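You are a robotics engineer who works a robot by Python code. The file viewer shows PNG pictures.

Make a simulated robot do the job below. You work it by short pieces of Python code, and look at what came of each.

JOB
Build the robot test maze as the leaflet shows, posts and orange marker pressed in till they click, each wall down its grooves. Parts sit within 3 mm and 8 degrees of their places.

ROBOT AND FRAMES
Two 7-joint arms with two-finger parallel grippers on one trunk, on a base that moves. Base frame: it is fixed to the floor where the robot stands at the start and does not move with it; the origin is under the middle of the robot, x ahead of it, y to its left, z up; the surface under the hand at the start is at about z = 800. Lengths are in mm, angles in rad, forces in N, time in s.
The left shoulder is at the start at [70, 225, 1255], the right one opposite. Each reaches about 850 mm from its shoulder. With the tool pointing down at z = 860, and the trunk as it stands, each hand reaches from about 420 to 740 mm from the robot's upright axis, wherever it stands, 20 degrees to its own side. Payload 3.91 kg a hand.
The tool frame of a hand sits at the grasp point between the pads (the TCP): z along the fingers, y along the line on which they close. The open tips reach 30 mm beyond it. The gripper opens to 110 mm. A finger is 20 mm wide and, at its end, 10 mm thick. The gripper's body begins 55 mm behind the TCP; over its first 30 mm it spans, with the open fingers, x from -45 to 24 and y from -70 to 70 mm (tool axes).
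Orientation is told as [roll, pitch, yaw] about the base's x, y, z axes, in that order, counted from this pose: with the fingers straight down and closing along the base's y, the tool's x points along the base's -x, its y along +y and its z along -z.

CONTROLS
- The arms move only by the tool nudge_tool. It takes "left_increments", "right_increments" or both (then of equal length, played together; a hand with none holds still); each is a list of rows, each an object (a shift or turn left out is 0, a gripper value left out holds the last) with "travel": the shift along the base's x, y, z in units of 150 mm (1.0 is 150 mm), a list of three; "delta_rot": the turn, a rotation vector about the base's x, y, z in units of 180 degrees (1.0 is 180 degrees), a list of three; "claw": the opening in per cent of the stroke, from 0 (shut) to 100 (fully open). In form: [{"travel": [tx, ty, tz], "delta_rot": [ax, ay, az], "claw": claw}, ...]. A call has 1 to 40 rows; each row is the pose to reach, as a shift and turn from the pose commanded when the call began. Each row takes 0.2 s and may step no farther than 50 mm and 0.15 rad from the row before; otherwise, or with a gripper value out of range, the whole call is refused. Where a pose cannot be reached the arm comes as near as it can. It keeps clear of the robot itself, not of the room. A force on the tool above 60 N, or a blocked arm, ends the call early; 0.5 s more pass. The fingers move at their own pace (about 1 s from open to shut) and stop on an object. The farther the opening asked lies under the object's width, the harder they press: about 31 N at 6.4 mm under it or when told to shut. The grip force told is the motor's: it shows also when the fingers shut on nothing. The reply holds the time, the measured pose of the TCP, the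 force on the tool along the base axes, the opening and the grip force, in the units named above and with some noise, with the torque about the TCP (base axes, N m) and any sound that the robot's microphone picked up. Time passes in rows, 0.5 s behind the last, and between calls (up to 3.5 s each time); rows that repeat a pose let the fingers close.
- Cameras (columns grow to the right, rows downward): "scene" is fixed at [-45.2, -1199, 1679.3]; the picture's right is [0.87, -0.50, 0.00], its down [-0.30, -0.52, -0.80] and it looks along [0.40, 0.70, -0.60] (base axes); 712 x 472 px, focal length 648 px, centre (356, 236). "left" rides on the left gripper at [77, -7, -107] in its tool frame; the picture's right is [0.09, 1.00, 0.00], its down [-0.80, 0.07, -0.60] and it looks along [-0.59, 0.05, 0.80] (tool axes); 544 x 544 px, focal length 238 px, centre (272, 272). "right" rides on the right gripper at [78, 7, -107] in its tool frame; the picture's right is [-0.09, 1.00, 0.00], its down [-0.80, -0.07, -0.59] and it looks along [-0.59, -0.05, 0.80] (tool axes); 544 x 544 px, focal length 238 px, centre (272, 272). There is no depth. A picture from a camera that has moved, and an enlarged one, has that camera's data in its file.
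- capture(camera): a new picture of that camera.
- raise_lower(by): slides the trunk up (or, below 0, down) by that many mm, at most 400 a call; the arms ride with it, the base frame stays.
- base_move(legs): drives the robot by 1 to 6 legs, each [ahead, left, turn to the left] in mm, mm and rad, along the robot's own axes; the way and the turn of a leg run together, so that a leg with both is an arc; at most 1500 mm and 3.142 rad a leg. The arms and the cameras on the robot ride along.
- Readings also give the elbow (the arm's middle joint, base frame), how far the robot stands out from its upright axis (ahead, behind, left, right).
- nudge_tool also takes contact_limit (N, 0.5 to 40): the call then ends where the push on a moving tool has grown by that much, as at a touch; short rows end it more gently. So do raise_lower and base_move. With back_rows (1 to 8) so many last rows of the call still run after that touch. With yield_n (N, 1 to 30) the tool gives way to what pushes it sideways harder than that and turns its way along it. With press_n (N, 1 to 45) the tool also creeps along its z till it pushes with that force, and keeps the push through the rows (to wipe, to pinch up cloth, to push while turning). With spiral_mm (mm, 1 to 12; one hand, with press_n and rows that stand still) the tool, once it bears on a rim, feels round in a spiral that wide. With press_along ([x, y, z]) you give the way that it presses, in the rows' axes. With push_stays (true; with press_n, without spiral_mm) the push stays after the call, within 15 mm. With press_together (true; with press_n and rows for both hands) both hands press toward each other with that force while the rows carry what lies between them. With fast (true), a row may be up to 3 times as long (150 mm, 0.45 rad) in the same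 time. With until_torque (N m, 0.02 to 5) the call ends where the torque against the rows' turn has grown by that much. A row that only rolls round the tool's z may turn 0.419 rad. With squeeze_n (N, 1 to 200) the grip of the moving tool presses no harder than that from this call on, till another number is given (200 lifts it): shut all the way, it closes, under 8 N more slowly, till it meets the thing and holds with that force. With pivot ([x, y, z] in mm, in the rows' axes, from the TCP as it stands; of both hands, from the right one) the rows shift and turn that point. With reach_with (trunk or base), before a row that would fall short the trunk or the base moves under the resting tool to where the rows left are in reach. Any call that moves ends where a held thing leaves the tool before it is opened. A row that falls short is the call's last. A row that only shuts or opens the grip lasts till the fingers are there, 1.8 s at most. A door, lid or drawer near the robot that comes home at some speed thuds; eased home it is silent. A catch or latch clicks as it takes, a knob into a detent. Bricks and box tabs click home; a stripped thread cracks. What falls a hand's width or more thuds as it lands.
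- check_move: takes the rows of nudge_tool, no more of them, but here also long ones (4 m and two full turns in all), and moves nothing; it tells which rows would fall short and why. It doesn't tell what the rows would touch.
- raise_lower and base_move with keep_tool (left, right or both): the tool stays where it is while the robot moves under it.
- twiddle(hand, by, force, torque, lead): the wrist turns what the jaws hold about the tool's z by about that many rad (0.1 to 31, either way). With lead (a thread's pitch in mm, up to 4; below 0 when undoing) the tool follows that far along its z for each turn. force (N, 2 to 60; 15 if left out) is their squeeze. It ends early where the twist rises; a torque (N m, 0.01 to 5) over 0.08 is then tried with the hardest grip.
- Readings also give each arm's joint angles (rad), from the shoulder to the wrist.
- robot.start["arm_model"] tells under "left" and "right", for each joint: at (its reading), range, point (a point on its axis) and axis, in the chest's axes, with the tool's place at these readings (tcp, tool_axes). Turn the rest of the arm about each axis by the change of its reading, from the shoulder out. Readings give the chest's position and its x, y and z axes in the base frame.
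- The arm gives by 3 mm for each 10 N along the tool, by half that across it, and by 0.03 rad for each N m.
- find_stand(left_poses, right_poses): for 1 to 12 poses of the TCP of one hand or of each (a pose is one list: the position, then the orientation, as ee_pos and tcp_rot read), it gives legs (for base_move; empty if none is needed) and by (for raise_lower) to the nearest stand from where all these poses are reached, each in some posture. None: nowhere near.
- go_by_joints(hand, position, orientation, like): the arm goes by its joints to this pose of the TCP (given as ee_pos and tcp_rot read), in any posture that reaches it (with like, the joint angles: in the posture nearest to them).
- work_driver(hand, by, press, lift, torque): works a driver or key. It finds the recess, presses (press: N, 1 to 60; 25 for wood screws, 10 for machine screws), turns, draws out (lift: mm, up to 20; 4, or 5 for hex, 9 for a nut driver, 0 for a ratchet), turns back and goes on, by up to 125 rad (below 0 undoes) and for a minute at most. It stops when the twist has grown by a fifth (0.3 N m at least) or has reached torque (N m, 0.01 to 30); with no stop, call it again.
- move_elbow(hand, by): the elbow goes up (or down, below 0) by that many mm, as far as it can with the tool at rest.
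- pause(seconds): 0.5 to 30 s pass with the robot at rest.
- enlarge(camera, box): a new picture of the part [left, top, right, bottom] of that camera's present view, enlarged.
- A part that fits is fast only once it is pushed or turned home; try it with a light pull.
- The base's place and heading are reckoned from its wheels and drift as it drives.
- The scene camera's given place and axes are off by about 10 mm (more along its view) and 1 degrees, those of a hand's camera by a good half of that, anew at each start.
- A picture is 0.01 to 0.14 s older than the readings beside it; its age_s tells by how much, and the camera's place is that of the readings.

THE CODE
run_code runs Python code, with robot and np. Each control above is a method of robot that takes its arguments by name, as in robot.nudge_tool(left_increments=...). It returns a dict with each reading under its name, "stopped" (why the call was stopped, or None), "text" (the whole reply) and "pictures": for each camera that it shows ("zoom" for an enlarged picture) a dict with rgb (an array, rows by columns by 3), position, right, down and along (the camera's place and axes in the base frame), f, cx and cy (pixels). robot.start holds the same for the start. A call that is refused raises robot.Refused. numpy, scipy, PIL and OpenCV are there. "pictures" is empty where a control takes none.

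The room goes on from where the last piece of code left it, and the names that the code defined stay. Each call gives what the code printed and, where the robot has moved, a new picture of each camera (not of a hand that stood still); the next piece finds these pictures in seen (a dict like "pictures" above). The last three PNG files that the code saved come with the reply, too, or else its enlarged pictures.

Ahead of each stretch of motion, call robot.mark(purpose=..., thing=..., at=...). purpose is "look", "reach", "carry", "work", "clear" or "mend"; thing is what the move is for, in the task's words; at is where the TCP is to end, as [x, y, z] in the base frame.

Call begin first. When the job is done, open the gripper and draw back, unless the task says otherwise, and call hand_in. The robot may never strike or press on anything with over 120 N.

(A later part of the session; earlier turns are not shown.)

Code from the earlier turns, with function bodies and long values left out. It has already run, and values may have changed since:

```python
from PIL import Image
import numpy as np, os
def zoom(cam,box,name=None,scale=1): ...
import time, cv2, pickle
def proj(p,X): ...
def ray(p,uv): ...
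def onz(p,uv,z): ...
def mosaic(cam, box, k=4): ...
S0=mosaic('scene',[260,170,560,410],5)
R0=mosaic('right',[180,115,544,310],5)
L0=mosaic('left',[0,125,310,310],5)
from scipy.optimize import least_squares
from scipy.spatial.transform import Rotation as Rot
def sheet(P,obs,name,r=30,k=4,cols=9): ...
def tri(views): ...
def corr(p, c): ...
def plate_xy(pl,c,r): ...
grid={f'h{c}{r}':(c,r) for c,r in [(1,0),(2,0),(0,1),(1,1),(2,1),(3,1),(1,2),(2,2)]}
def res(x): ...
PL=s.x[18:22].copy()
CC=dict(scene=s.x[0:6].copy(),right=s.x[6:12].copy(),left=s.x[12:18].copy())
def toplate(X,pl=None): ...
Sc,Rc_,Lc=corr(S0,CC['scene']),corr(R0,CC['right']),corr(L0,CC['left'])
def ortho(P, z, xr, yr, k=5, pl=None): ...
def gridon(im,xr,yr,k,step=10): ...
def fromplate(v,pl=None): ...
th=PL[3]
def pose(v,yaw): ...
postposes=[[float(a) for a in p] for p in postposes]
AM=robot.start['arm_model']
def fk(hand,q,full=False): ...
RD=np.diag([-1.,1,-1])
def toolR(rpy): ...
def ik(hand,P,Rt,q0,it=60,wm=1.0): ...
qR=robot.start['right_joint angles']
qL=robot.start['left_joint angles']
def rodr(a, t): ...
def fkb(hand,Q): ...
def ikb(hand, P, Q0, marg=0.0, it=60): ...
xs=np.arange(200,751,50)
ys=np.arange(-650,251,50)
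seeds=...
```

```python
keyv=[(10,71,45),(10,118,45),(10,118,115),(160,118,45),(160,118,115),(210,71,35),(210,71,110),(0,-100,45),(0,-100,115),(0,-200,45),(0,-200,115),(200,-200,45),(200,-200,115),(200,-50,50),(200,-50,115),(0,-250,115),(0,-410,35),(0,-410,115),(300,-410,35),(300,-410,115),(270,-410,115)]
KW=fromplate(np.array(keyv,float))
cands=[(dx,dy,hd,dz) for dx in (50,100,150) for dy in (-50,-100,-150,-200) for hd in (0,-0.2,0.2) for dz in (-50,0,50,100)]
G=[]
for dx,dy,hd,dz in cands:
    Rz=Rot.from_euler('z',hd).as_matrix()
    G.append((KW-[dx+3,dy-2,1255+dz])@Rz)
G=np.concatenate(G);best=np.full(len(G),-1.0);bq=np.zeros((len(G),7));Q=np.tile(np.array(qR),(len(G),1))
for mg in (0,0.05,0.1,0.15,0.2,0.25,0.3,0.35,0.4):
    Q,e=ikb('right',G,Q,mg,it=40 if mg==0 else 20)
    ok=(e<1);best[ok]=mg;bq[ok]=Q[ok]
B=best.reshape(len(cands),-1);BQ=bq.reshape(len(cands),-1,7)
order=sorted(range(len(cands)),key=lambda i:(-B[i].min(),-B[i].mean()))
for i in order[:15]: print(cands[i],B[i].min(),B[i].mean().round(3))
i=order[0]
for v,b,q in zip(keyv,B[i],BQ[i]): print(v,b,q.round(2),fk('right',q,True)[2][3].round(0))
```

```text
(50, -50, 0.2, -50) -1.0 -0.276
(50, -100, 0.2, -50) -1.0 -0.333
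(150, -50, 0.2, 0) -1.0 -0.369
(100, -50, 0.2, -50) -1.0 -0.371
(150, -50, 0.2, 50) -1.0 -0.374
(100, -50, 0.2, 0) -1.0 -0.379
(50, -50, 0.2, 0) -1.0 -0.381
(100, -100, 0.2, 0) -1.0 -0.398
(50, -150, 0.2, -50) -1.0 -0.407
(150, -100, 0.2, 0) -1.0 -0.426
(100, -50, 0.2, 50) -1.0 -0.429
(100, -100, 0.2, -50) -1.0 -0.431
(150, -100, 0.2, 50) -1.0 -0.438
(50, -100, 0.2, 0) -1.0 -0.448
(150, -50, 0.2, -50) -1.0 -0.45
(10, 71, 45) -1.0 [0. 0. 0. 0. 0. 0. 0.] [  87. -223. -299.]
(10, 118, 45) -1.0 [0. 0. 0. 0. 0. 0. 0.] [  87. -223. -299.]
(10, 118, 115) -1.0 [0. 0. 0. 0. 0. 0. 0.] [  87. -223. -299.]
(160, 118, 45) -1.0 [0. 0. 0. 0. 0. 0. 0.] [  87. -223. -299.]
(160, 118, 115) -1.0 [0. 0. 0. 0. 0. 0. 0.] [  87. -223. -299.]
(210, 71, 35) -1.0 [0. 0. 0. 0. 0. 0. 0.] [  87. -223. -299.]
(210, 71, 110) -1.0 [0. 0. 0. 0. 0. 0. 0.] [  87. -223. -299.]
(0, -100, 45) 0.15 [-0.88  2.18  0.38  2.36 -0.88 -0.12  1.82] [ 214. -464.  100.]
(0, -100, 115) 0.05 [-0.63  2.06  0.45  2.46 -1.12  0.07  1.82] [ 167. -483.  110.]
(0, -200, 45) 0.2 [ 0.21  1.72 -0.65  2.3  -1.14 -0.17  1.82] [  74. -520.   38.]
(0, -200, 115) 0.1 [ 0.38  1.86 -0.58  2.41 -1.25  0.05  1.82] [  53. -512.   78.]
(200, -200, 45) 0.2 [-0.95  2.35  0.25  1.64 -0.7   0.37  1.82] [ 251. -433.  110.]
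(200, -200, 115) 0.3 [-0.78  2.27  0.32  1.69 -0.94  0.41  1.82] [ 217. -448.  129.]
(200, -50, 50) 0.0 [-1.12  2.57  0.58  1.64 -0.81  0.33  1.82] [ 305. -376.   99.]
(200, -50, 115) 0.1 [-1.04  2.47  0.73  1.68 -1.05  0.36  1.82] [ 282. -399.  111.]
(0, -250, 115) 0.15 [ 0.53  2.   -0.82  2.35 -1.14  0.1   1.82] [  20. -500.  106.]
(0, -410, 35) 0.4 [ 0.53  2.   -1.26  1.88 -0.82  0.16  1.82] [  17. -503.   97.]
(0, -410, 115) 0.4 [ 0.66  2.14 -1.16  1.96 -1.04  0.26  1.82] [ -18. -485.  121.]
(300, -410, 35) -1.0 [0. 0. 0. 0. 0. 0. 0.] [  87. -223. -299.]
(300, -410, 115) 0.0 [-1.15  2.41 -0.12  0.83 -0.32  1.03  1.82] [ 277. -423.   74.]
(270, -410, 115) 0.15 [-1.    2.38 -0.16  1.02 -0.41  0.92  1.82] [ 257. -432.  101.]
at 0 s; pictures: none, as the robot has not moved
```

```python
def fam_map(hand,seed,dz,xs,ys):
    G=np.array([[x,y,dz] for x in xs for y in ys],float)
    best=np.full(len(G),-1.0);bq=np.zeros((len(G),7));Q=np.tile(seed,(len(G),1))
    for mg in (0,0.1,0.2,0.3,0.4):
        Q,e=ikb(hand,G,Q,mg,it=40 if mg==0 else 25)
        ok=(e<1);best[ok]=mg;bq[ok]=Q[ok]
    return best.reshape(len(xs),-1),bq.reshape(len(xs),-1,7)
xs=np.arange(250,701,50);ys=np.arange(-600,251,50)
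for sd in seeds[:2]+seeds[3:5]:
    b,q=fam_map('right',sd,-380,xs,ys)
    print('seed',sd.round(2),'y',ys[0],'..',ys[-1])
    for i,x in enumerate(xs): print(x,' '.join(' - ' if v<0 else f'{v:.1f}' for v in b[i]))
    for (i,j) in ((2,2),(2,7),(2,13),(6,3),(6,8),(5,13)): print('  ',xs[i],ys[j],q[i,j].round(2),fk('right',q[i,j],True)[2][3].round(0))
xs=np.arange(250,701,50);ys=np.arange(600,-251,-50)
b,q=fam_map('left',np.array(qL),-380,xs,ys)
print('left, y',ys[0],ys[-1])
for i,x in enumerate(xs): print(x,' '.join(' - ' if v<0 else f'{v:.1f}' for v in b[i]))
```

```text
seed [-0.    2.18  0.04  1.77 -1.47  0.6   1.82] y -600 .. 250
250 0.4 0.4 0.4 0.4 0.3 0.2 0.1 0.1 0.0  -   -   -   -   -   -   -   -   - 
300 0.4 0.4 0.4 0.4 0.4 0.3 0.2 0.1 0.0  -   -   -   -   -   -   -   -   - 
350 0.3 0.4 0.4 0.3 0.4 0.3 0.2 0.1 0.0  -   -   -   -   -   -   -   -   - 
400 0.2 0.2 0.3 0.3 0.2 0.2 0.1 0.0 0.0  -   -   -   -   -   -   -   -   - 
450 0.0 0.1 0.1 0.1 0.1 0.1 0.0 0.0  -   -   -   -   -   -   -   -   -   - 
500  -   -  0.0 0.0 0.0 0.0 0.0  -   -   -   -   -   -   -   -   -   -   - 
550  -   -   -   -   -   -   -   -   -   -   -   -   -   -   -   -   -   - 
600  -   -   -   -   -   -   -   -   -   -   -   -   -   -   -   -   -   - 
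650  -   -   -   -   -   -   -   -   -   -   -   -   -   -   -   -   -   - 
700  -   -   -   -   -   -   -   -   -   -   -   -   -   -   -   -   -   - 
   350 -500 [-0.51  1.69  0.01  1.72 -1.07  0.03  1.82] [ 100. -520.   22.]
   350 -250 [-1.05  2.38  0.43  2.16 -0.74 -0.06  1.82] [ 268. -423.   97.]
   350 50 [0. 0. 0. 0. 0. 0. 0.] [  87. -223. -299.]
   550 -450 [0. 0. 0. 0. 0. 0. 0.] [  87. -223. -299.]
   550 -200 [0. 0. 0. 0. 0. 0. 0.] [  87. -223. -299.]
   500 50 [0. 0. 0. 0. 0. 0. 0.] [  87. -223. -299.]
seed [ 2.13 -0.12  1.69  1.81  1.38  0.53  0.  ] y -600 .. 250
250 0.4 0.4 0.4 0.4 0.2 0.1 0.0  -   -   -   -   -   -   -   -   -   -   - 
300 0.4 0.4 0.4 0.3 0.2 0.1 0.0  -   -   -   -   -   -   -   -   -   -   - 
350 0.4 0.4 0.4 0.3 0.2 0.1 0.0  -   -   -   -   -   -   -   -   -   -   - 
400 0.4 0.4 0.4 0.3 0.2 0.1 0.0  -   -   -   -   -   -   -   -   -   -   - 
450 0.4 0.4 0.4 0.3 0.2 0.1 0.0  -   -   -   -   -   -   -   -   -   -   - 
500 0.3 0.3 0.4 0.3 0.2 0.1 0.0 0.0  -   -   -   -   -   -   -   -   -   - 
550  -  0.2 0.3 0.3 0.3 0.2 0.1 0.0  -   -   -   -   -   -   -   -   -   - 
600  -   -   -  0.3 0.3 0.3 0.2 0.1 0.0 0.0  -   -  0.0 0.0  -   -   -   - 
650  -   -   -   -   -  0.0 0.2 0.3 0.2 0.2 0.0  -   -   -   -   -   -   - 
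700  -   -   -   -   -   -   -   -   -   -   -   -   -   -   -   -   -   - 
   350 -500 [1.68 0.04 2.08 1.72 1.05 0.04 0.  ] [ 364. -251.   25.]
   350 -250 [0. 0. 0. 0. 0. 0. 0.] [  87. -223. -299.]
   350 50 [0. 0. 0. 0. 0. 0. 0.] [  87. -223. -299.]
   550 -450 [1.59 0.06 2.14 0.99 1.1  0.32 0.  ] [ 364. -258.   -2.]
   550 -200 [0. 0. 0. 0. 0. 0. 0.] [  87. -223. -299.]
   500 50 [0. 0. 0. 0. 0. 0. 0.] [  87. -223. -299.]
seed [ 1.   1.5  0.8  1.5 -1.   0.6  0. ] y -600 .. 250
250 0.4 0.4 0.4 0.4 0.1 0.1 0.1 0.1 0.1 0.1 0.2 0.1 0.3 0.3 0.2 0.1  -   - 
300 0.4 0.4 0.4 0.4 0.4 0.3 0.2 0.2 0.2 0.2 0.3 0.4 0.4 0.3 0.2 0.1  -   - 
350 0.4 0.4 0.4 0.4 0.4 0.3 0.2 0.3 0.3 0.3 0.4 0.4 0.4 0.3 0.2 0.1  -   - 
400 0.2 0.2 0.3 0.3 0.2 0.2 0.3 0.3 0.3 0.4 0.4 0.4 0.4 0.3 0.2 0.1  -   - 
450 0.0 0.1 0.1 0.1 0.1 0.1 0.3 0.3 0.4 0.4 0.4 0.4 0.4 0.3 0.2 0.0  -   - 
500  -   -  0.0 0.0 0.0 0.3 0.3 0.4 0.4 0.4 0.4 0.4 0.4 0.3 0.1  -   -   - 
550  -   -   -   -  0.3 0.3 0.3 0.4 0.4 0.4 0.4 0.4 0.3 0.2 0.0  -   -   - 
600  -   -  0.4 0.4 0.3 0.3 0.3 0.3 0.3 0.3 0.3 0.3 0.2 0.0  -   -   -   - 
650  -   -   -  0.3 0.4 0.4 0.4 0.4 0.4 0.4 0.3 0.2 0.1  -   -   -   -   - 
700  -   -   -   -   -   -   -   -   -   -   -   -   -   -   -   -   -   - 
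   350 -500 [-0.51  1.69  0.01  1.72 -1.07  0.03  0.  ] [ 100. -520.   22.]
   350 -250 [ 1.62  1.08 -2.07  2.12 -1.16 -0.21  0.  ] [ 223. -479.   -1.]
   350 50 [ 1.59  0.02 -1.98  1.72 -1.16 -0.04  0.  ] [ 366. -211.   -1.]
   550 -450 [0. 0. 0. 0. 0. 0. 0.] [  87. -223. -299.]
   550 -200 [ 1.66  0.48 -2.15  1.31 -1.06  0.21  0.  ] [ 339. -347.   15.]
   500 50 [ 1.57 -0.08 -2.02  1.12 -1.16  0.19  0.  ] [ 363. -179.   -8.]
seed [ 1.5  1.   1.5  1.5 -1.   0.6  0. ] y -600 .. 250
250  -   -   -   -   -   -   -   -   -   -   -   -   -   -   -   -   -   - 
300 0.4  -   -   -   -   -   -   -   -   -   -   -   -   -   -   -   -   - 
350  -   -   -   -   -   -   -   -   -   -   -   -   -   -   -   -   -   - 
400 0.4  -   -   -   -   -   -   -   -   -   -   -   -   -   -   -   -   - 
450  -   -   -   -   -   -   -   -   -   -   -   -   -   -   -   -   -   - 
500  -   -   -   -   -   -   -   -   -   -   -   -   -   -   -   -   -   - 
550  -   -  0.3  -   -   -   -   -   -   -   -   -   -   -   -   -   -   - 
600  -   -   -   -   -   -   -   -   -   -   -   -   -   -   -   -   -   - 
650  -   -   -   -   -   -   -   -   -   -  0.0  -   -   -   -   -   -   - 
700  -   -   -   -   -   -   -   -   -   -   -   -   -   -   -   -   -   - 
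   350 -500 [0. 0. 0. 0. 0. 0. 0.] [  87. -223. -299.]
   350 -250 [0. 0. 0. 0. 0. 0. 0.] [  87. -223. -299.]
   350 50 [0. 0. 0. 0. 0. 0. 0.] [  87. -223. -299.]
   550 -450 [0. 0. 0. 0. 0. 0. 0.] [  87. -223. -299.]
   550 -200 [0. 0. 0. 0. 0. 0. 0.] [  87. -223. -299.]
   500 50 [0. 0. 0. 0. 0. 0. 0.] [  87. -223. -299.]
left, y 600 -250
250 0.4 0.4 0.4 0.3 0.2 0.2 0.1 0.1 0.1 0.1 0.2 0.3 0.4 0.3 0.2 0.0  -   - 
300 0.4 0.4 0.4 0.4 0.4 0.2 0.2 0.2 0.2 0.2 0.3 0.4 0.4 0.3 0.2 0.1  -   - 
350 0.3 0.4 0.4 0.2 0.3 0.3 0.3 0.3 0.3 0.3 0.4 0.4 0.4 0.3 0.2 0.1  -   - 
400 0.3 0.3 0.3 0.3 0.3 0.3 0.3 0.3 0.3 0.4 0.4 0.4 0.4 0.3 0.2 0.1  -   - 
450 0.3 0.3 0.3 0.3 0.3 0.3 0.3 0.3 0.4 0.4 0.4 0.4 0.4 0.3 0.2 0.0  -   - 
500 0.3 0.3 0.3 0.3 0.3 0.3 0.3 0.4 0.4 0.4 0.4 0.4 0.4 0.3 0.1  -   -   - 
550  -  0.3 0.3 0.3 0.3 0.3 0.3 0.4 0.4 0.4 0.4 0.4 0.3 0.1  -   -   -   - 
600  -   -  0.0 0.3 0.3 0.3 0.3 0.3 0.3 0.3 0.3 0.3 0.1  -   -   -   -   - 
650  -   -   -   -   -  0.0 0.2 0.3 0.3 0.2 0.0  -   -   -   -   -   -   - 
700  -   -   -   -   -   -   -   -   -   -   -   -   -   -   -   -   -   -
at 0 s; pictures: none, as the robot has not moved
```

```python
qW=np.array([1.66,0.6,-2.15,1.4,-1.06,0.21,0])
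cands=[(dx,dy,hd,dz) for dx in (60,90,120,150) for dy in (0,-40,-80,-120,-160) for hd in (0,) for dz in (-40,0,40)]
G=np.concatenate([(KW-[dx+3,dy-2,1255+dz]) for dx,dy,hd,dz in cands])
best=np.full(len(G),-1.0);bq=np.zeros((len(G),7));Q=np.tile(qW,(len(G),1))
for mg in (0,0.05,0.1,0.15,0.2,0.25,0.3,0.35,0.4):
    Q,e=ikb('right',G,Q,mg,it=40 if mg==0 else 20)
    ok=(e<1);best[ok]=mg;bq[ok]=Q[ok]
B=best.reshape(len(cands),-1);BQ=bq.reshape(len(cands),-1,7)
order=sorted(range(len(cands)),key=lambda i:(-B[i].min(),-B[i].mean()))
for i in order[:15]: print(cands[i],B[i].min(),B[i].mean().round(3))
i=cands.index((120,-80,0,0))
for v,b,q,g in zip(keyv,B[i],BQ[i],G.reshape(len(cands),-1,3)[i]):
    T,A=fk('right',q); yaw=np.arctan2(-A[1,0],-A[0,0])
    print(v,b,q.round(2),'yaw at j7=0: %.2f'%yaw,fk('right',q,True)[2][3].round(0))
for k in range(4):
    r=robot.capture(camera='right');p=r['pictures']['right'];print(p['position'],p['right'],p['along'],list(r.keys()))
zoom('scene',[130,230,480,470],'a.png',1.6)
```

```text
(90, -120, 0, 40) 0.2 0.31
(120, -80, 0, 40) 0.15 0.338
(90, -80, 0, 0) 0.15 0.31
(120, -40, 0, 40) 0.1 0.333
(120, -120, 0, 40) 0.1 0.305
(90, -120, 0, 0) 0.1 0.29
(120, -160, 0, 40) 0.1 0.274
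(90, -160, 0, 0) 0.1 0.26
(150, -40, 0, 40) 0.05 0.331
(150, 0, 0, 40) 0.05 0.321
(150, -80, 0, 40) 0.05 0.317
(120, -40, 0, 0) 0.05 0.312
(120, -80, 0, 0) 0.05 0.302
(150, -120, 0, 40) 0.05 0.29
(90, -160, 0, 40) 0.05 0.283
(10, 71, 45) 0.4 [ 1.62  0.1  -2.09  1.98 -1.07 -0.14  0.  ] yaw at j7=0: -2.89 [ 366. -234.    8.]
(10, 118, 45) 0.35 [ 1.59 -0.04 -2.05  1.84 -1.1  -0.1   0.  ] yaw at j7=0: -2.86 [ 365. -193.   -1.]
(10, 118, 115) 0.35 [ 1.8  -0.02 -1.96  1.97 -1.12  0.07  0.  ] yaw at j7=0: -2.76 [ 359. -198.   63.]
(160, 118, 45) 0.35 [ 1.59 -0.02 -2.06  1.38 -1.09  0.11  0.  ] yaw at j7=0: 3.00 [ 365. -198.   -2.]
(160, 118, 115) 0.35 [ 1.78  0.   -2.04  1.5  -1.12  0.24  0.  ] yaw at j7=0: 3.08 [ 361. -205.   54.]
(210, 71, 35) 0.4 [ 1.57  0.06 -2.1   1.28 -1.06  0.15  0.  ] yaw at j7=0: 2.83 [ 366. -224.   -8.]
(210, 71, 110) 0.4 [ 1.79  0.08 -2.13  1.43 -1.07  0.29  0.  ] yaw at j7=0: 2.93 [ 361. -230.   57.]
(0, -100, 45) 0.2 [ 1.66  0.75 -2.26  2.3  -1.03 -0.34  0.  ] yaw at j7=0: 3.00 [ 296. -415.   10.]
(0, -100, 115) 0.05 [ 1.85  0.81 -2.17  2.45 -1.16 -0.16  0.  ] yaw at j7=0: 3.11 [ 279. -428.   52.]
(0, -200, 45) 0.2 [ 1.74  1.23 -2.37  2.31 -1.04 -0.36  0.  ] yaw at j7=0: 2.53 [ 179. -501.    7.]
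(0, -200, 115) 0.05 [ 1.96  1.33 -2.29  2.46 -1.28 -0.2   0.  ] yaw at j7=0: 2.63 [ 150. -510.   22.]
(200, -200, 45) 0.4 [ 1.67  0.83 -2.17  1.64 -1.04  0.03  0.  ] yaw at j7=0: 2.37 [ 281. -432.   11.]
(200, -200, 115) 0.3 [ 1.85  0.87 -2.17  1.74 -1.17  0.12  0.  ] yaw at j7=0: 2.41 [ 266. -441.   48.]
(200, -50, 50) 0.4 [ 1.66  0.44 -2.13  1.59 -1.05  0.07  0.  ] yaw at j7=0: 2.72 [ 344. -334.   15.]
(200, -50, 115) 0.35 [ 1.81  0.47 -2.12  1.69 -1.12  0.17  0.  ] yaw at j7=0: 2.77 [ 335. -343.   58.]
(0, -250, 115) 0.05 [ 2.01  1.58 -2.3   2.41 -1.38 -0.21  0.  ] yaw at j7=0: 2.38 [  81. -522.   -6.]
(0, -410, 35) 0.4 [ 1.48  1.79 -2.01  1.95 -1.07 -0.17  0.  ] yaw at j7=0: 1.68 [  18. -519.   -3.]
(0, -410, 115) 0.4 [ 0.68  1.93 -1.15  2.1  -1.07  0.04  0.  ] yaw at j7=0: 1.82 [  15. -509.   76.]
(300, -410, 35) 0.4 [ 1.47  0.7  -2.17  0.66 -1.07  0.45  0.  ] yaw at j7=0: 1.68 [ 304. -403.  -34.]
(300, -410, 115) 0.25 [ 1.7   0.78 -2.24  0.84 -1.18  0.45  0.  ] yaw at j7=0: 1.69 [ 290. -422.   19.]
(270, -410, 115) 0.3 [ 1.79  0.91 -2.27  1.06 -1.17  0.37  0.  ] yaw at j7=0: 1.75 [ 260. -449.   31.]
[ 311.  -471.9 1266.8] [8.740e-02 9.962e-01 6.000e-04] [ 0.5904 -0.0513 -0.8054] ['stopped', 'text', 'taken', 'pictures']
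[ 311.  -471.9 1266.8] [8.740e-02 9.962e-01 6.000e-04] [ 0.5904 -0.0513 -0.8054] ['stopped', 'text', 'taken', 'pictures']
[ 311.  -471.9 1266.8] [8.740e-02 9.962e-01 6.000e-04] [ 0.5904 -0.0513 -0.8054] ['stopped', 'text', 'taken', 'pictures']
[ 311.  -471.9 1266.8] [8.740e-02 9.962e-01 6.000e-04] [ 0.5904 -0.0513 -0.8054] ['stopped', 'text', 'taken', 'pictures']
at 0 s; pictures: a.png
```

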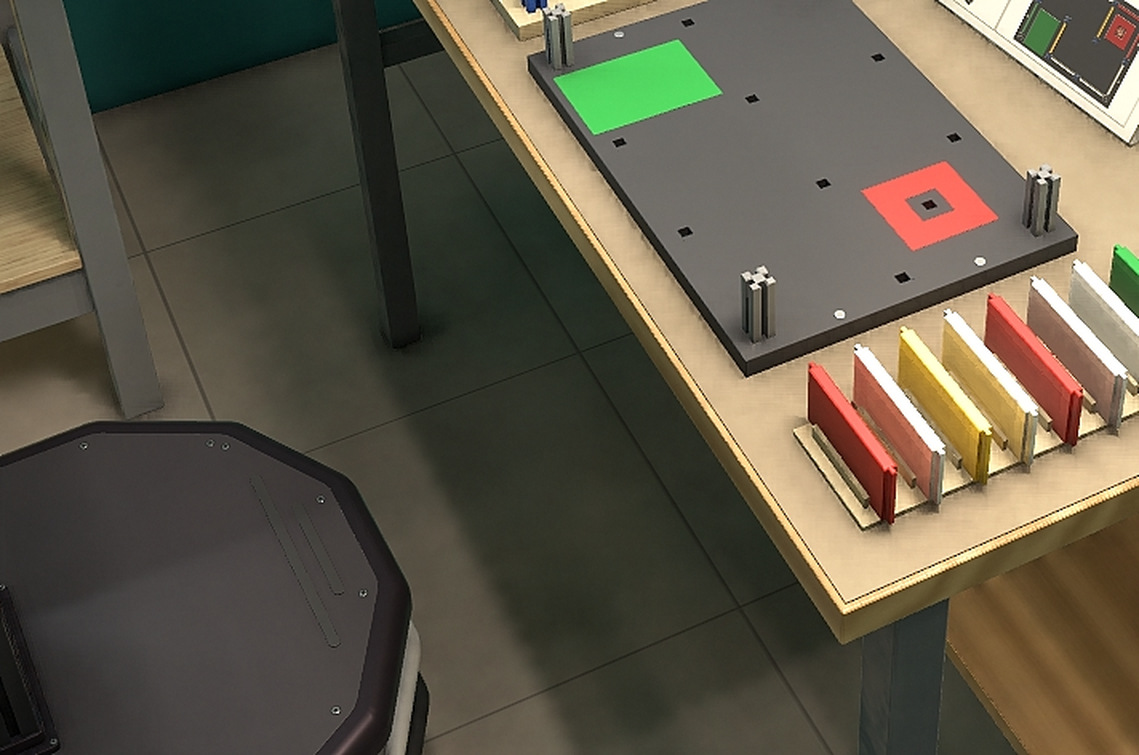

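```python
robot.mark(purpose='reach',thing='posts in their tray (stand that reaches all the maze parts)',at=[492,-578,1161])
r=robot.base_move(legs=[[100,-100,0]])
print(r['text']); ST=r
```

```text
time_s: 1.9
left_ee_pos: [472.8, -152.1, 1118.9]
left_tcp_rot: [0.003, 0.002, 0.0]
left_wrist_force: [0.9, 0.2, 0.3]
left_wrist_torque: [0.0, -0.04, -0.01]
left_opening: 110.1
left_gripper_force: 0.0
left_joint angles: [2.135, 0.117, -1.691, 1.81, -1.379, 0.529, -3.002]
left_elbow: [426.6, 139.0, 1412.9]
right_ee_pos: [488.6, -579.2, 1159.8]
right_tcp_rot: [0.002, 0.001, 0.0]
right_wrist_force: [0.6, 0.6, 0.0]
right_wrist_torque: [-0.01, -0.05, 0.02]
right_opening: 109.9
right_gripper_force: 0.0
right_joint angles: [-0.003, 2.18, 0.04, 1.77, -1.468, 0.602, 1.815]
right_elbow: [189.5, -571.3, 1427.0]
trunk travel left (down, up): [-750.0, 190.0]
robot x, y, heading: [98.9, -100.7, -0.002]
stands out: [434.0, 265.0, 295.0, 548.0]
chest position: [104.4, -103.6, 1255.2]
chest axes: [[1.0, -0.0001, -0.0037], [0.0001, 1.0, 0.0026], [0.0037, -0.0026, 1.0]]
at 2 s; pictures: scene, right, left
```

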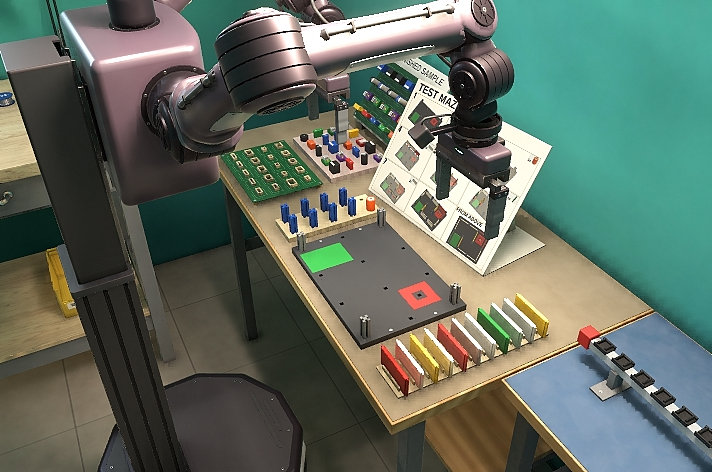

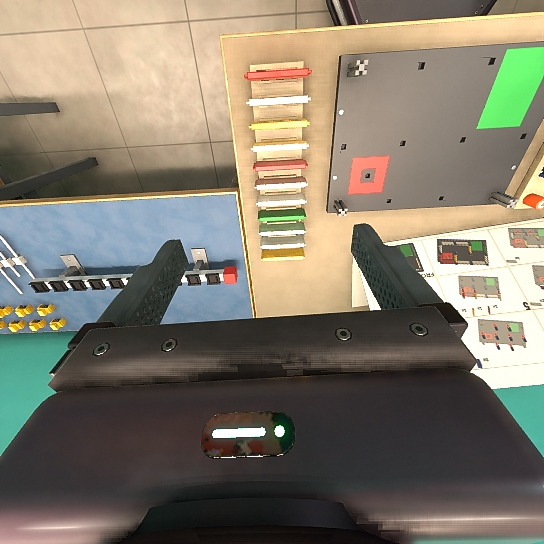

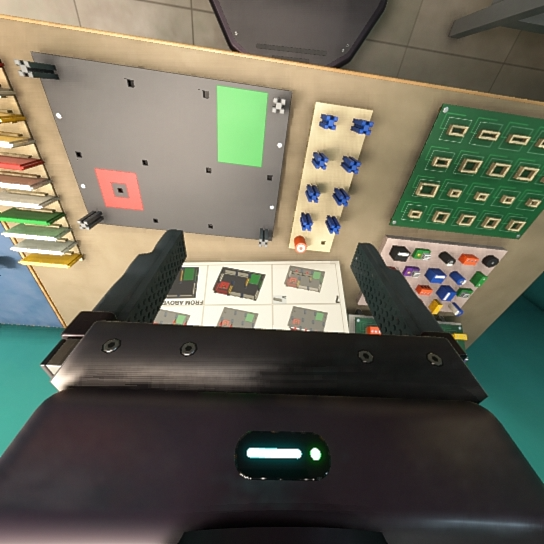

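```python
R1=mosaic('right',[225,35,544,270],5)
L1=mosaic('left',[0,40,385,275],5)
ST1=ST
xr=(-30,230);yr=(-330,30)
Image.fromarray(gridon(ortho(Rc_,0,xr,yr,5),xr,yr,5)).save('a.png')
Image.fromarray(R1['rgb']).save('b.png');Image.fromarray(L1['rgb']).save('c.png')
```

```text
at 2 s; pictures: a.png, b.png, c.png
```

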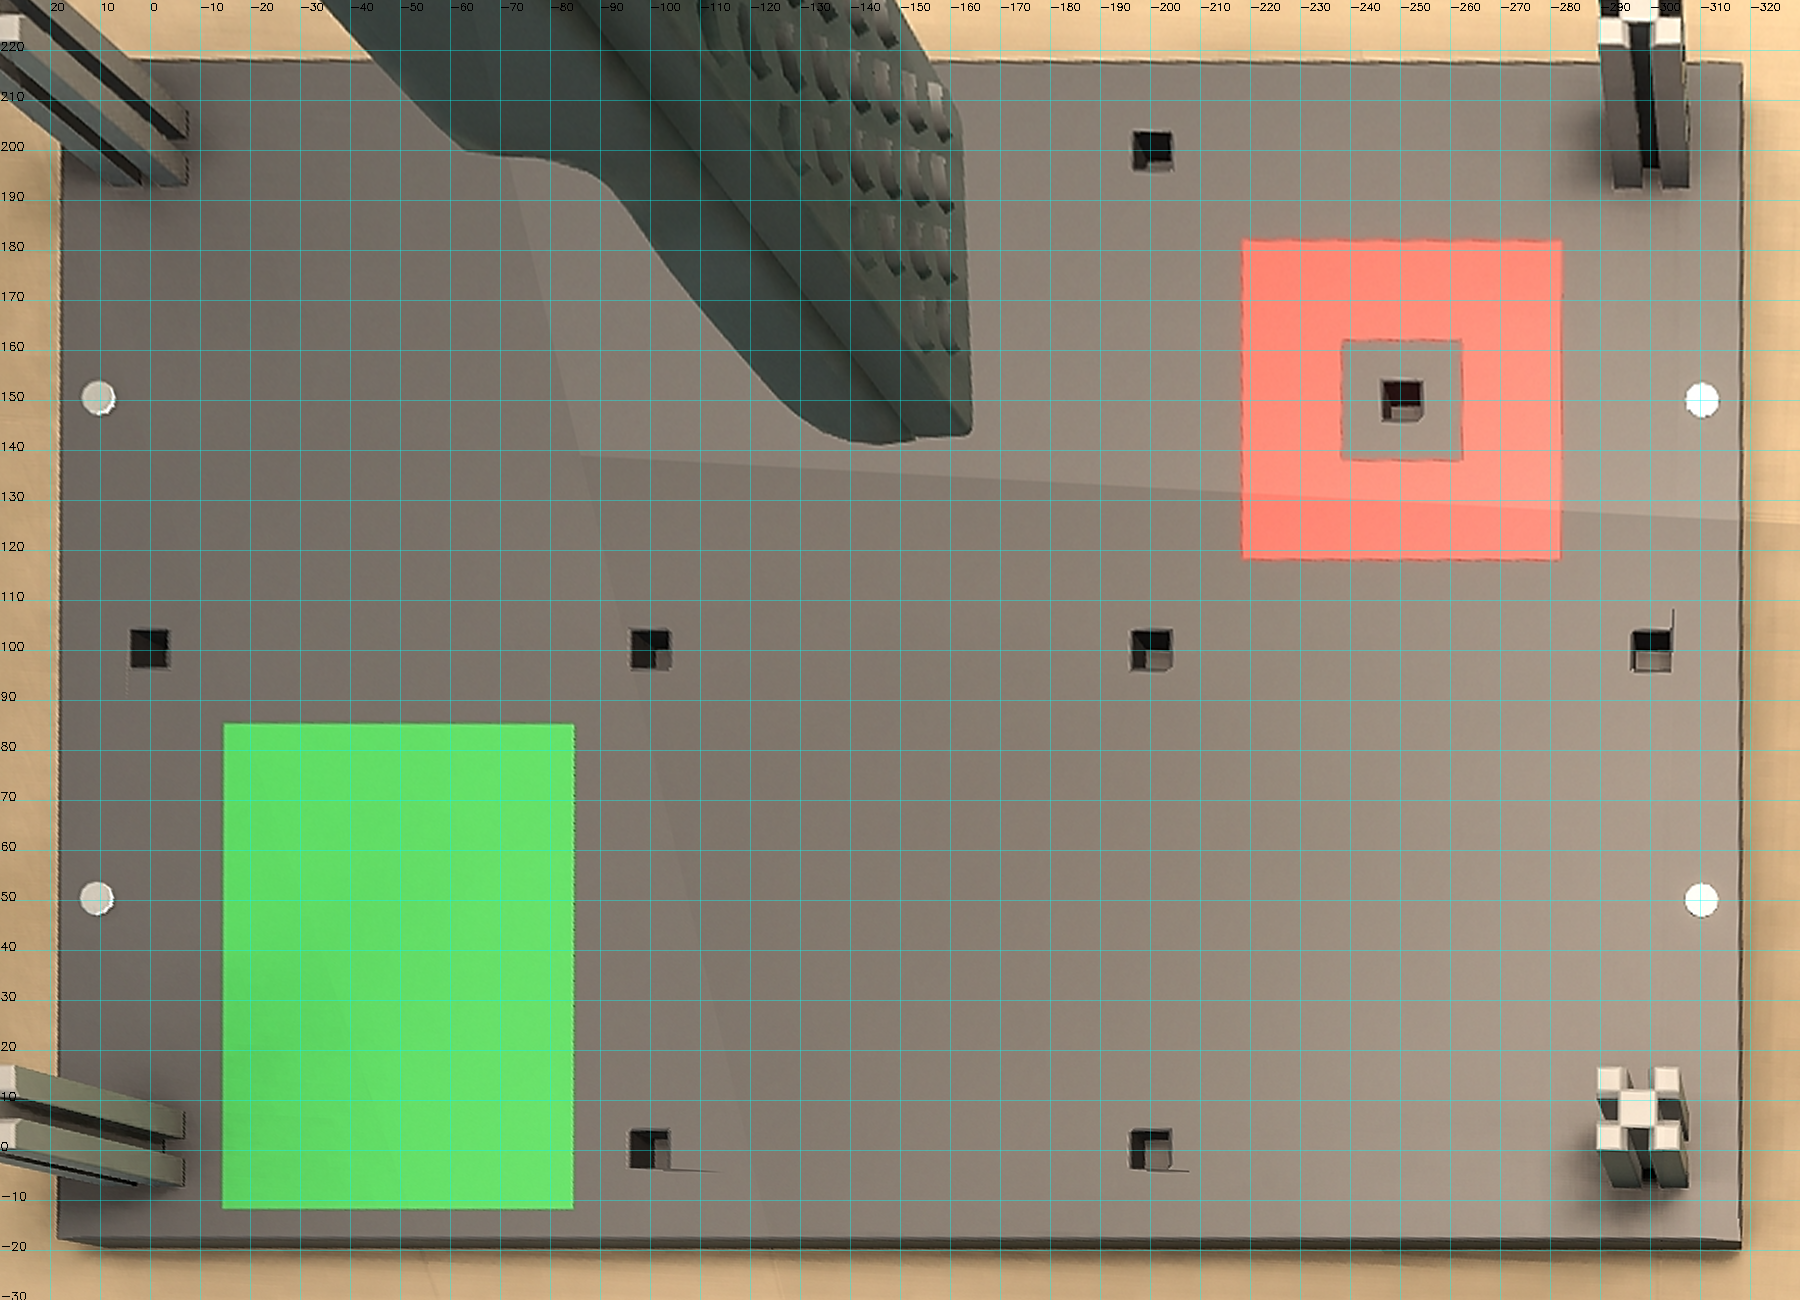

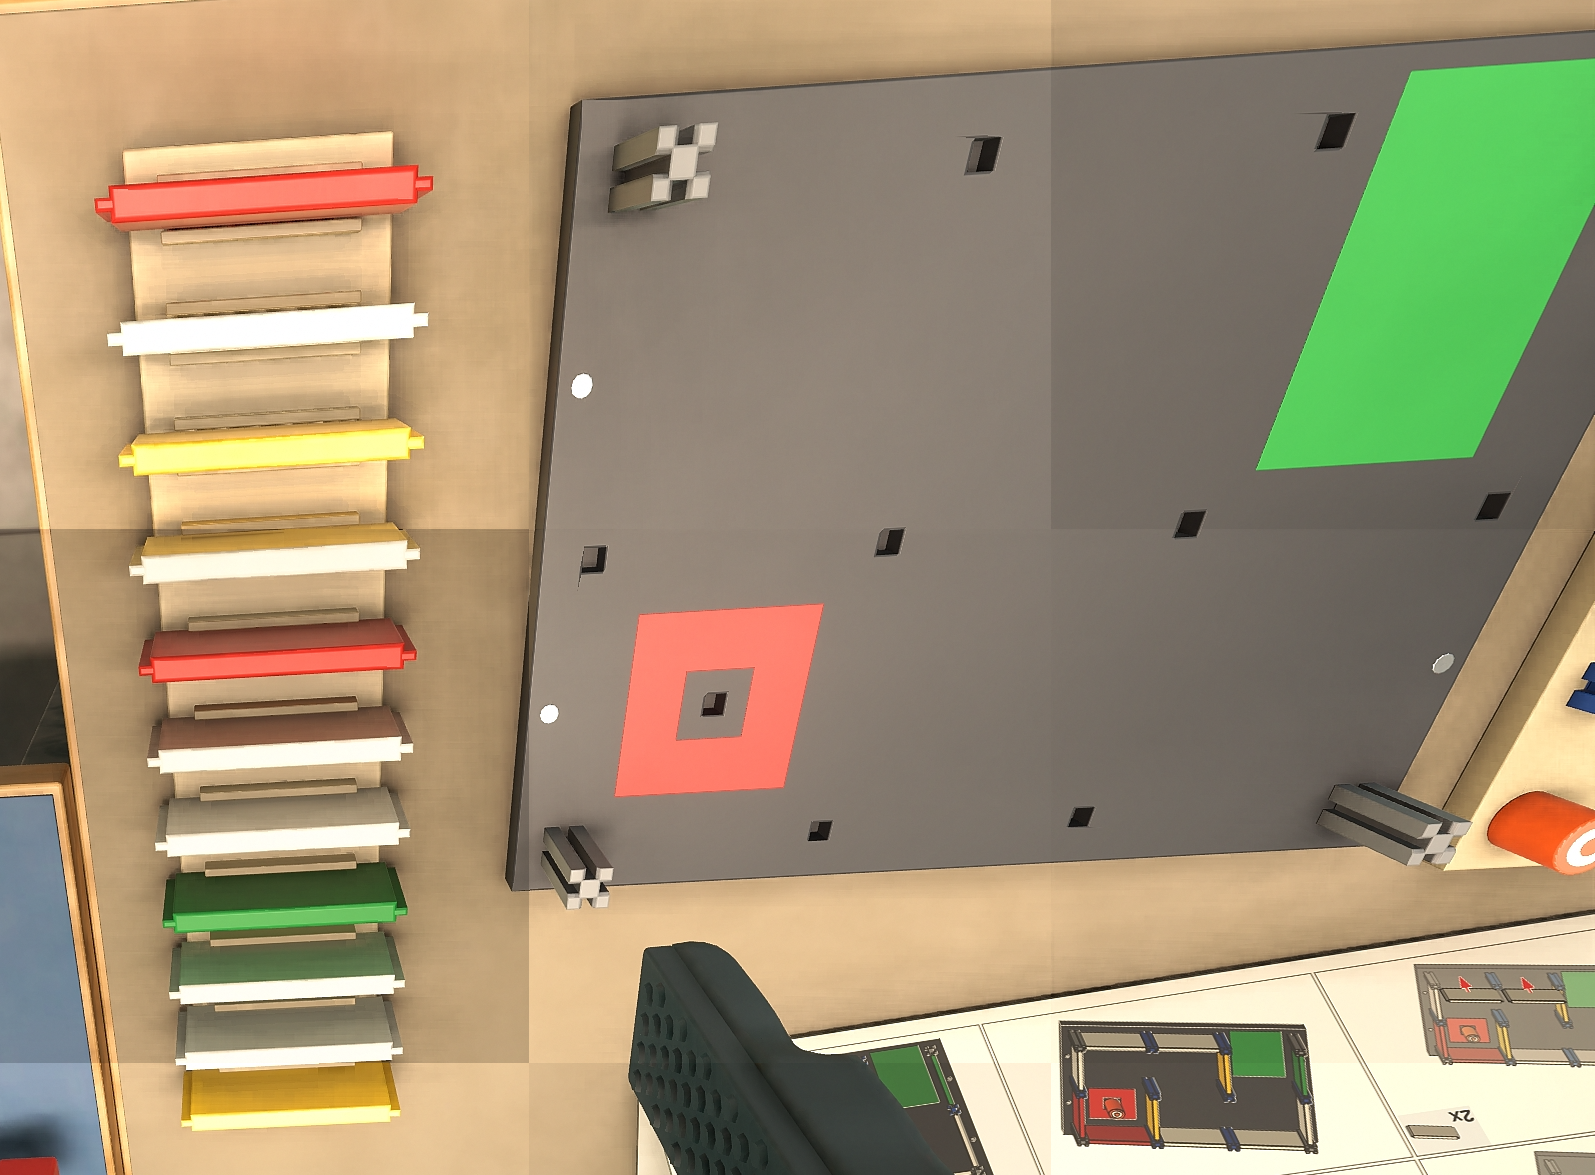

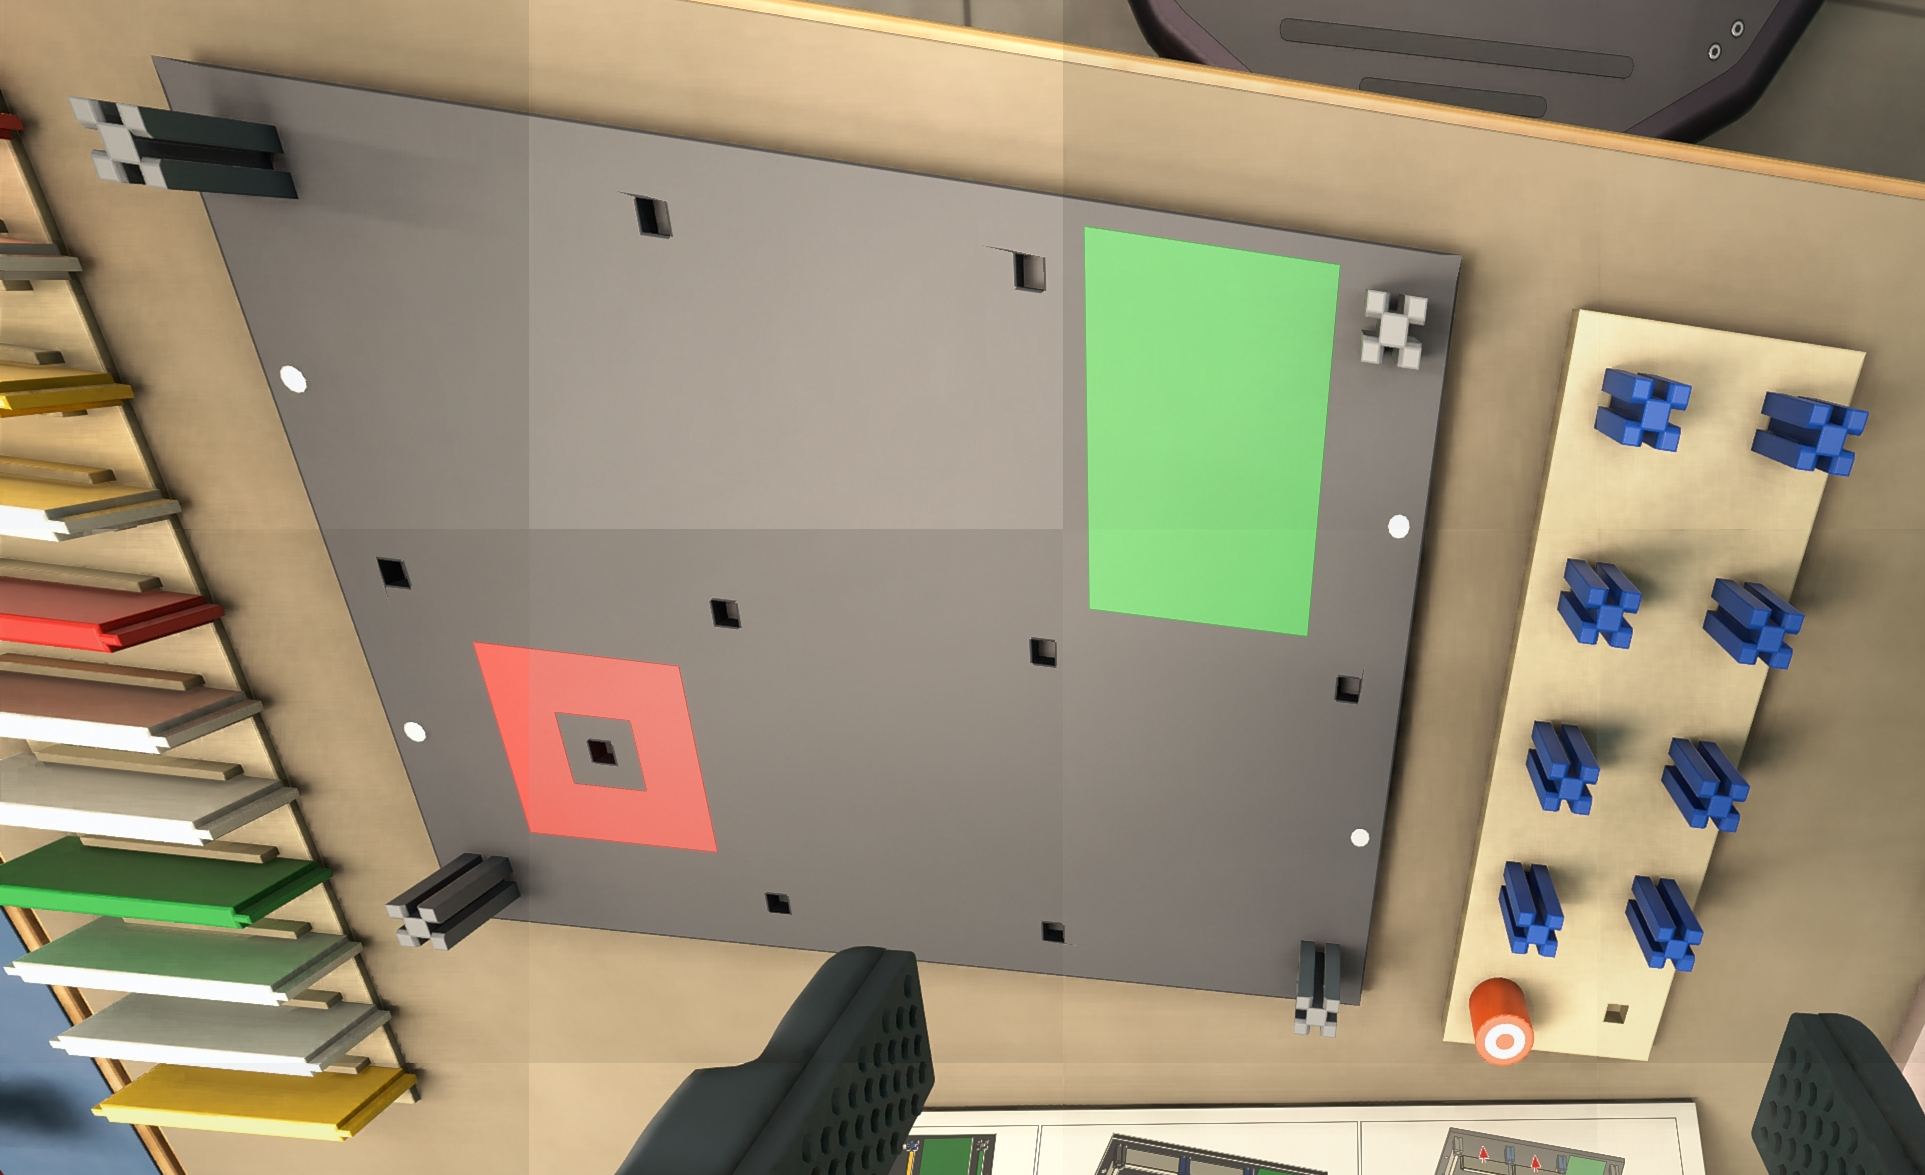

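```python
from scipy.ndimage import map_coordinates, gaussian_filter
def rect(x0,x1,y0,y1,z,step=2.0,trim=1.0):
    P=[];T=[]
    for a,b in (((x0,y0),(x1,y0)),((x1,y0),(x1,y1)),((x1,y1),(x0,y1)),((x0,y1),(x0,y0))):
        a=np.array(a,float);b=np.array(b,float);L=np.linalg.norm(b-a);t=(b-a)/L
        for s_ in np.linspace(trim,L-trim,max(2,int(L/step))): P.append(np.r_[a+t*s_,z]);T.append(np.r_[t,0])
    return np.array(P),np.array(T)
def circ(x,y,z,r,n=16):
    a=np.arange(n)*2*np.pi/n
    return np.c_[x+r*np.cos(a),y+r*np.sin(a),np.full(n,z)],np.c_[-np.sin(a),np.cos(a),np.zeros(n)]
FE={'green':rect(-12,85,-85,-15,0.1,3),'red':rect(118,182,-282,-218,0.1,3),'redin':rect(138,162,-262,-238,0.1,3),'edge':rect(-18,218,-318,18,0,6)}
for n,(c,r_) in grid.items(): FE[n]=rect(100*r_-4,100*r_+4,-100*c-4,-100*c+4,0,1.2,1.2)
for n,(x,y) in dict(s00=(50,10),s01=(150,10),s30=(50,-310),s31=(150,-310)).items(): FE[n]=circ(x,y,0.4,3.25)
def camR(p):
    Rc=np.stack([p['right'],p['down'],p['along']],1);u,_,vt=np.linalg.svd(Rc);return u@vt
def withpose(p,pos,R):
    q=dict(p);q['position']=np.array(pos,float);q['right'],q['down'],q['along']=R.T;return q
def plR(pl): return Rot.from_euler('z',pl[3]).as_matrix()
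def cam_in_plate(p,pl): return withpose(p,plR(pl).T@(p['position']-pl[:3]),plR(pl).T@camR(p))
def edges(p,P,T,rad,minc=6):
    if 'sm' not in p: p['sm']=cv2.GaussianBlur(p['rgb'].astype(np.float32),(0,0),1.0)
    im=p['sm'];uv=proj(p,P);t=proj(p,P+0.1*T)-uv;t/=np.linalg.norm(t,axis=1,keepdims=True);n=np.c_[-t[:,1],t[:,0]]
    ss=np.arange(-rad-1,rad+1.01,0.5)
    S=uv[:,None]+ss[None,:,None]*n[:,None]-0.5
    ok=(S[...,0].min(1)>2)&(S[...,0].max(1)<im.shape[1]-3)&(S[...,1].min(1)>2)&(S[...,1].max(1)<im.shape[0]-3)&((P-p['position'])@p['along']>20)
    pr=sum(cv2.remap(im,(S[...,0]+k*t[:,0:1]).astype(np.float32),(S[...,1]+k*t[:,1:2]).astype(np.float32),cv2.INTER_LINEAR) for k in (-1.5,0,1.5))/3
    g=np.linalg.norm(pr[:,2:]-pr[:,:-2],axis=2);sc=ss[1:-1]
    i=np.argmax(g[:,1:-1],1)+1;a=np.arange(len(P))
    g0,g1,g2=g[a,i-1],g[a,i],g[a,i+1]
    d=sc[i]+0.5*np.clip(0.5*(g0-g2)/(g0-2*g1+g2-1e-6),-1,1)
    ok&=(g1>minc)&(g1>=g0)&(g1>=g2)
    return uv+d[:,None]*n,n,ok
def fitcam(p,feats,rads=(14,8,4,3),extra=False,verbose=True):
    P=np.concatenate([f[0] for f in feats]);T=np.concatenate([f[1] for f in feats])
    q=p
    for rad in rads:
        e,n,ok=edges(q,P,T,rad); p['sm']=q['sm']
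        def rs(x):
            qq=corr(q,np.r_[x[:3],x[3:6]/300]);uv=proj(qq,P[ok])
            if len(x)>6:
                c=np.array([qq['cx'],qq['cy']]);w=(uv-c)/qq['f'];uv=c+qq['f']*w*(1+x[6]/300+x[7]/300*(w**2).sum(1,keepdims=True))
            return np.r_[((uv-e[ok])*n[ok]).sum(1),x[:6]*0.02]
        s=least_squares(rs,np.zeros(6),loss='cauchy',f_scale=max(0.6,rad/6))
        if extra and rad==rads[-1]:
            s2=least_squares(rs,np.zeros(8),loss='cauchy',f_scale=0.6);print('  df,k1',(s2.x[6:]/300).round(4),'cost',s.cost.round(1),s2.cost.round(1))
        q=corr(q,np.r_[s.x[:3],s.x[3:6]/300])
    inl=np.abs(s.fun[:-6])<1.5
    Jm=s.jac;q['cov']=np.linalg.inv(Jm.T@Jm)
    if verbose: print('  fit: n',ok.sum(),'inl',inl.sum(),'rms %.2f'%np.sqrt(np.mean(s.fun[:-6][inl]**2)),'sd',np.sqrt(np.diag(q['cov'])).round(2))
    return q
def overlay(p,feats,name=None,col=(255,0,255),im=None,r=1):
    im=p['rgb'].copy() if im is None else im
    for P,T in feats:
        P=P[(P-p['position'])@p['along']>10]
        for u,v in proj(p,P):
            if 0<=u<im.shape[1] and 0<=v<im.shape[0]: cv2.circle(im,(int(round((u-0.5)*8)),int(round((v-0.5)*8))),r*8,col,-1,cv2.LINE_AA,3)
    if name: Image.fromarray(im).save(name)
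    return im
FIT={}
for nm,P_,cam in (('S0',S0,'scene'),('R0',R0,'right'),('L0',L0,'left'),('R1',R1,'right'),('L1',L1,'left')):
    q0=cam_in_plate(corr(P_,CC[cam]),PL)
    print(nm)
    q=fitcam(q0,[FE['green'],FE['red'],FE['redin'],FE['edge']],rads=(25,14,8),verbose=False)
    q=fitcam(q,[v for k,v in FE.items() if k!='edge'],rads=(5,3,3),extra=True)
    FIT[nm]=q
    print('  shift',(q['position']-q0['position']).round(2),'rot',Rot.from_matrix(camR(q)@camR(q0).T).as_rotvec().round(4))
overlay(FIT['R1'],FE.values(),'a.png');_=overlay(FIT['L1'],FE.values(),'b.png')
```

```text
S0
  df,k1 [ 0.0413 -0.0144] cost 56.4 51.5
  df,k1 [ 0.032  -0.0314] cost 50.1 46.4
  fit: n 381 inl 340 rms 0.59 sd [2.22 1.86 1.29 0.4  0.49 0.2 ]
  shift [ -5.76   7.49 -34.28] rot [ 0.016  -0.0094 -0.01  ]
R0
  df,k1 [-0.001  -0.0014] cost 27.3 27.0
  df,k1 [-0.0011 -0.0014] cost 27.3 27.0
  fit: n 479 inl 478 rms 0.42 sd [0.49 0.66 0.39 0.4  0.3  0.13]
  shift [-1.69  0.67 -0.94] rot [-0.0015 -0.0036  0.0007]
L0
  df,k1 [0.0063 0.0029] cost 27.7 26.9
  df,k1 [0.0069 0.0029] cost 28.4 27.5
  fit: n 485 inl 480 rms 0.40 sd [0.29 0.43 0.4  0.27 0.23 0.12]
  shift [-0.48 -1.91  2.02] rot [0.005  0.0007 0.0008]
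R1
  df,k1 [-0.0015 -0.0011] cost 38.5 38.1
  df,k1 [-0.0016 -0.0011] cost 38.7 38.3
  fit: n 471 inl 457 rms 0.49 sd [0.33 0.51 0.49 0.34 0.24 0.13]
  shift [-1.08  0.16 -1.93] rot [-0.0015 -0.0014  0.0006]
L1
  df,k1 [0.0049 0.0011] cost 36.0 35.1
  df,k1 [0.0052 0.0012] cost 36.4 35.4
  fit: n 506 inl 503 rms 0.48 sd [0.36 0.54 0.27 0.38 0.22 0.15]
  shift [ 3.35 -3.88  2.32] rot [0.0076 0.0039 0.0013]
at 2 s; pictures: a.png, b.png
```

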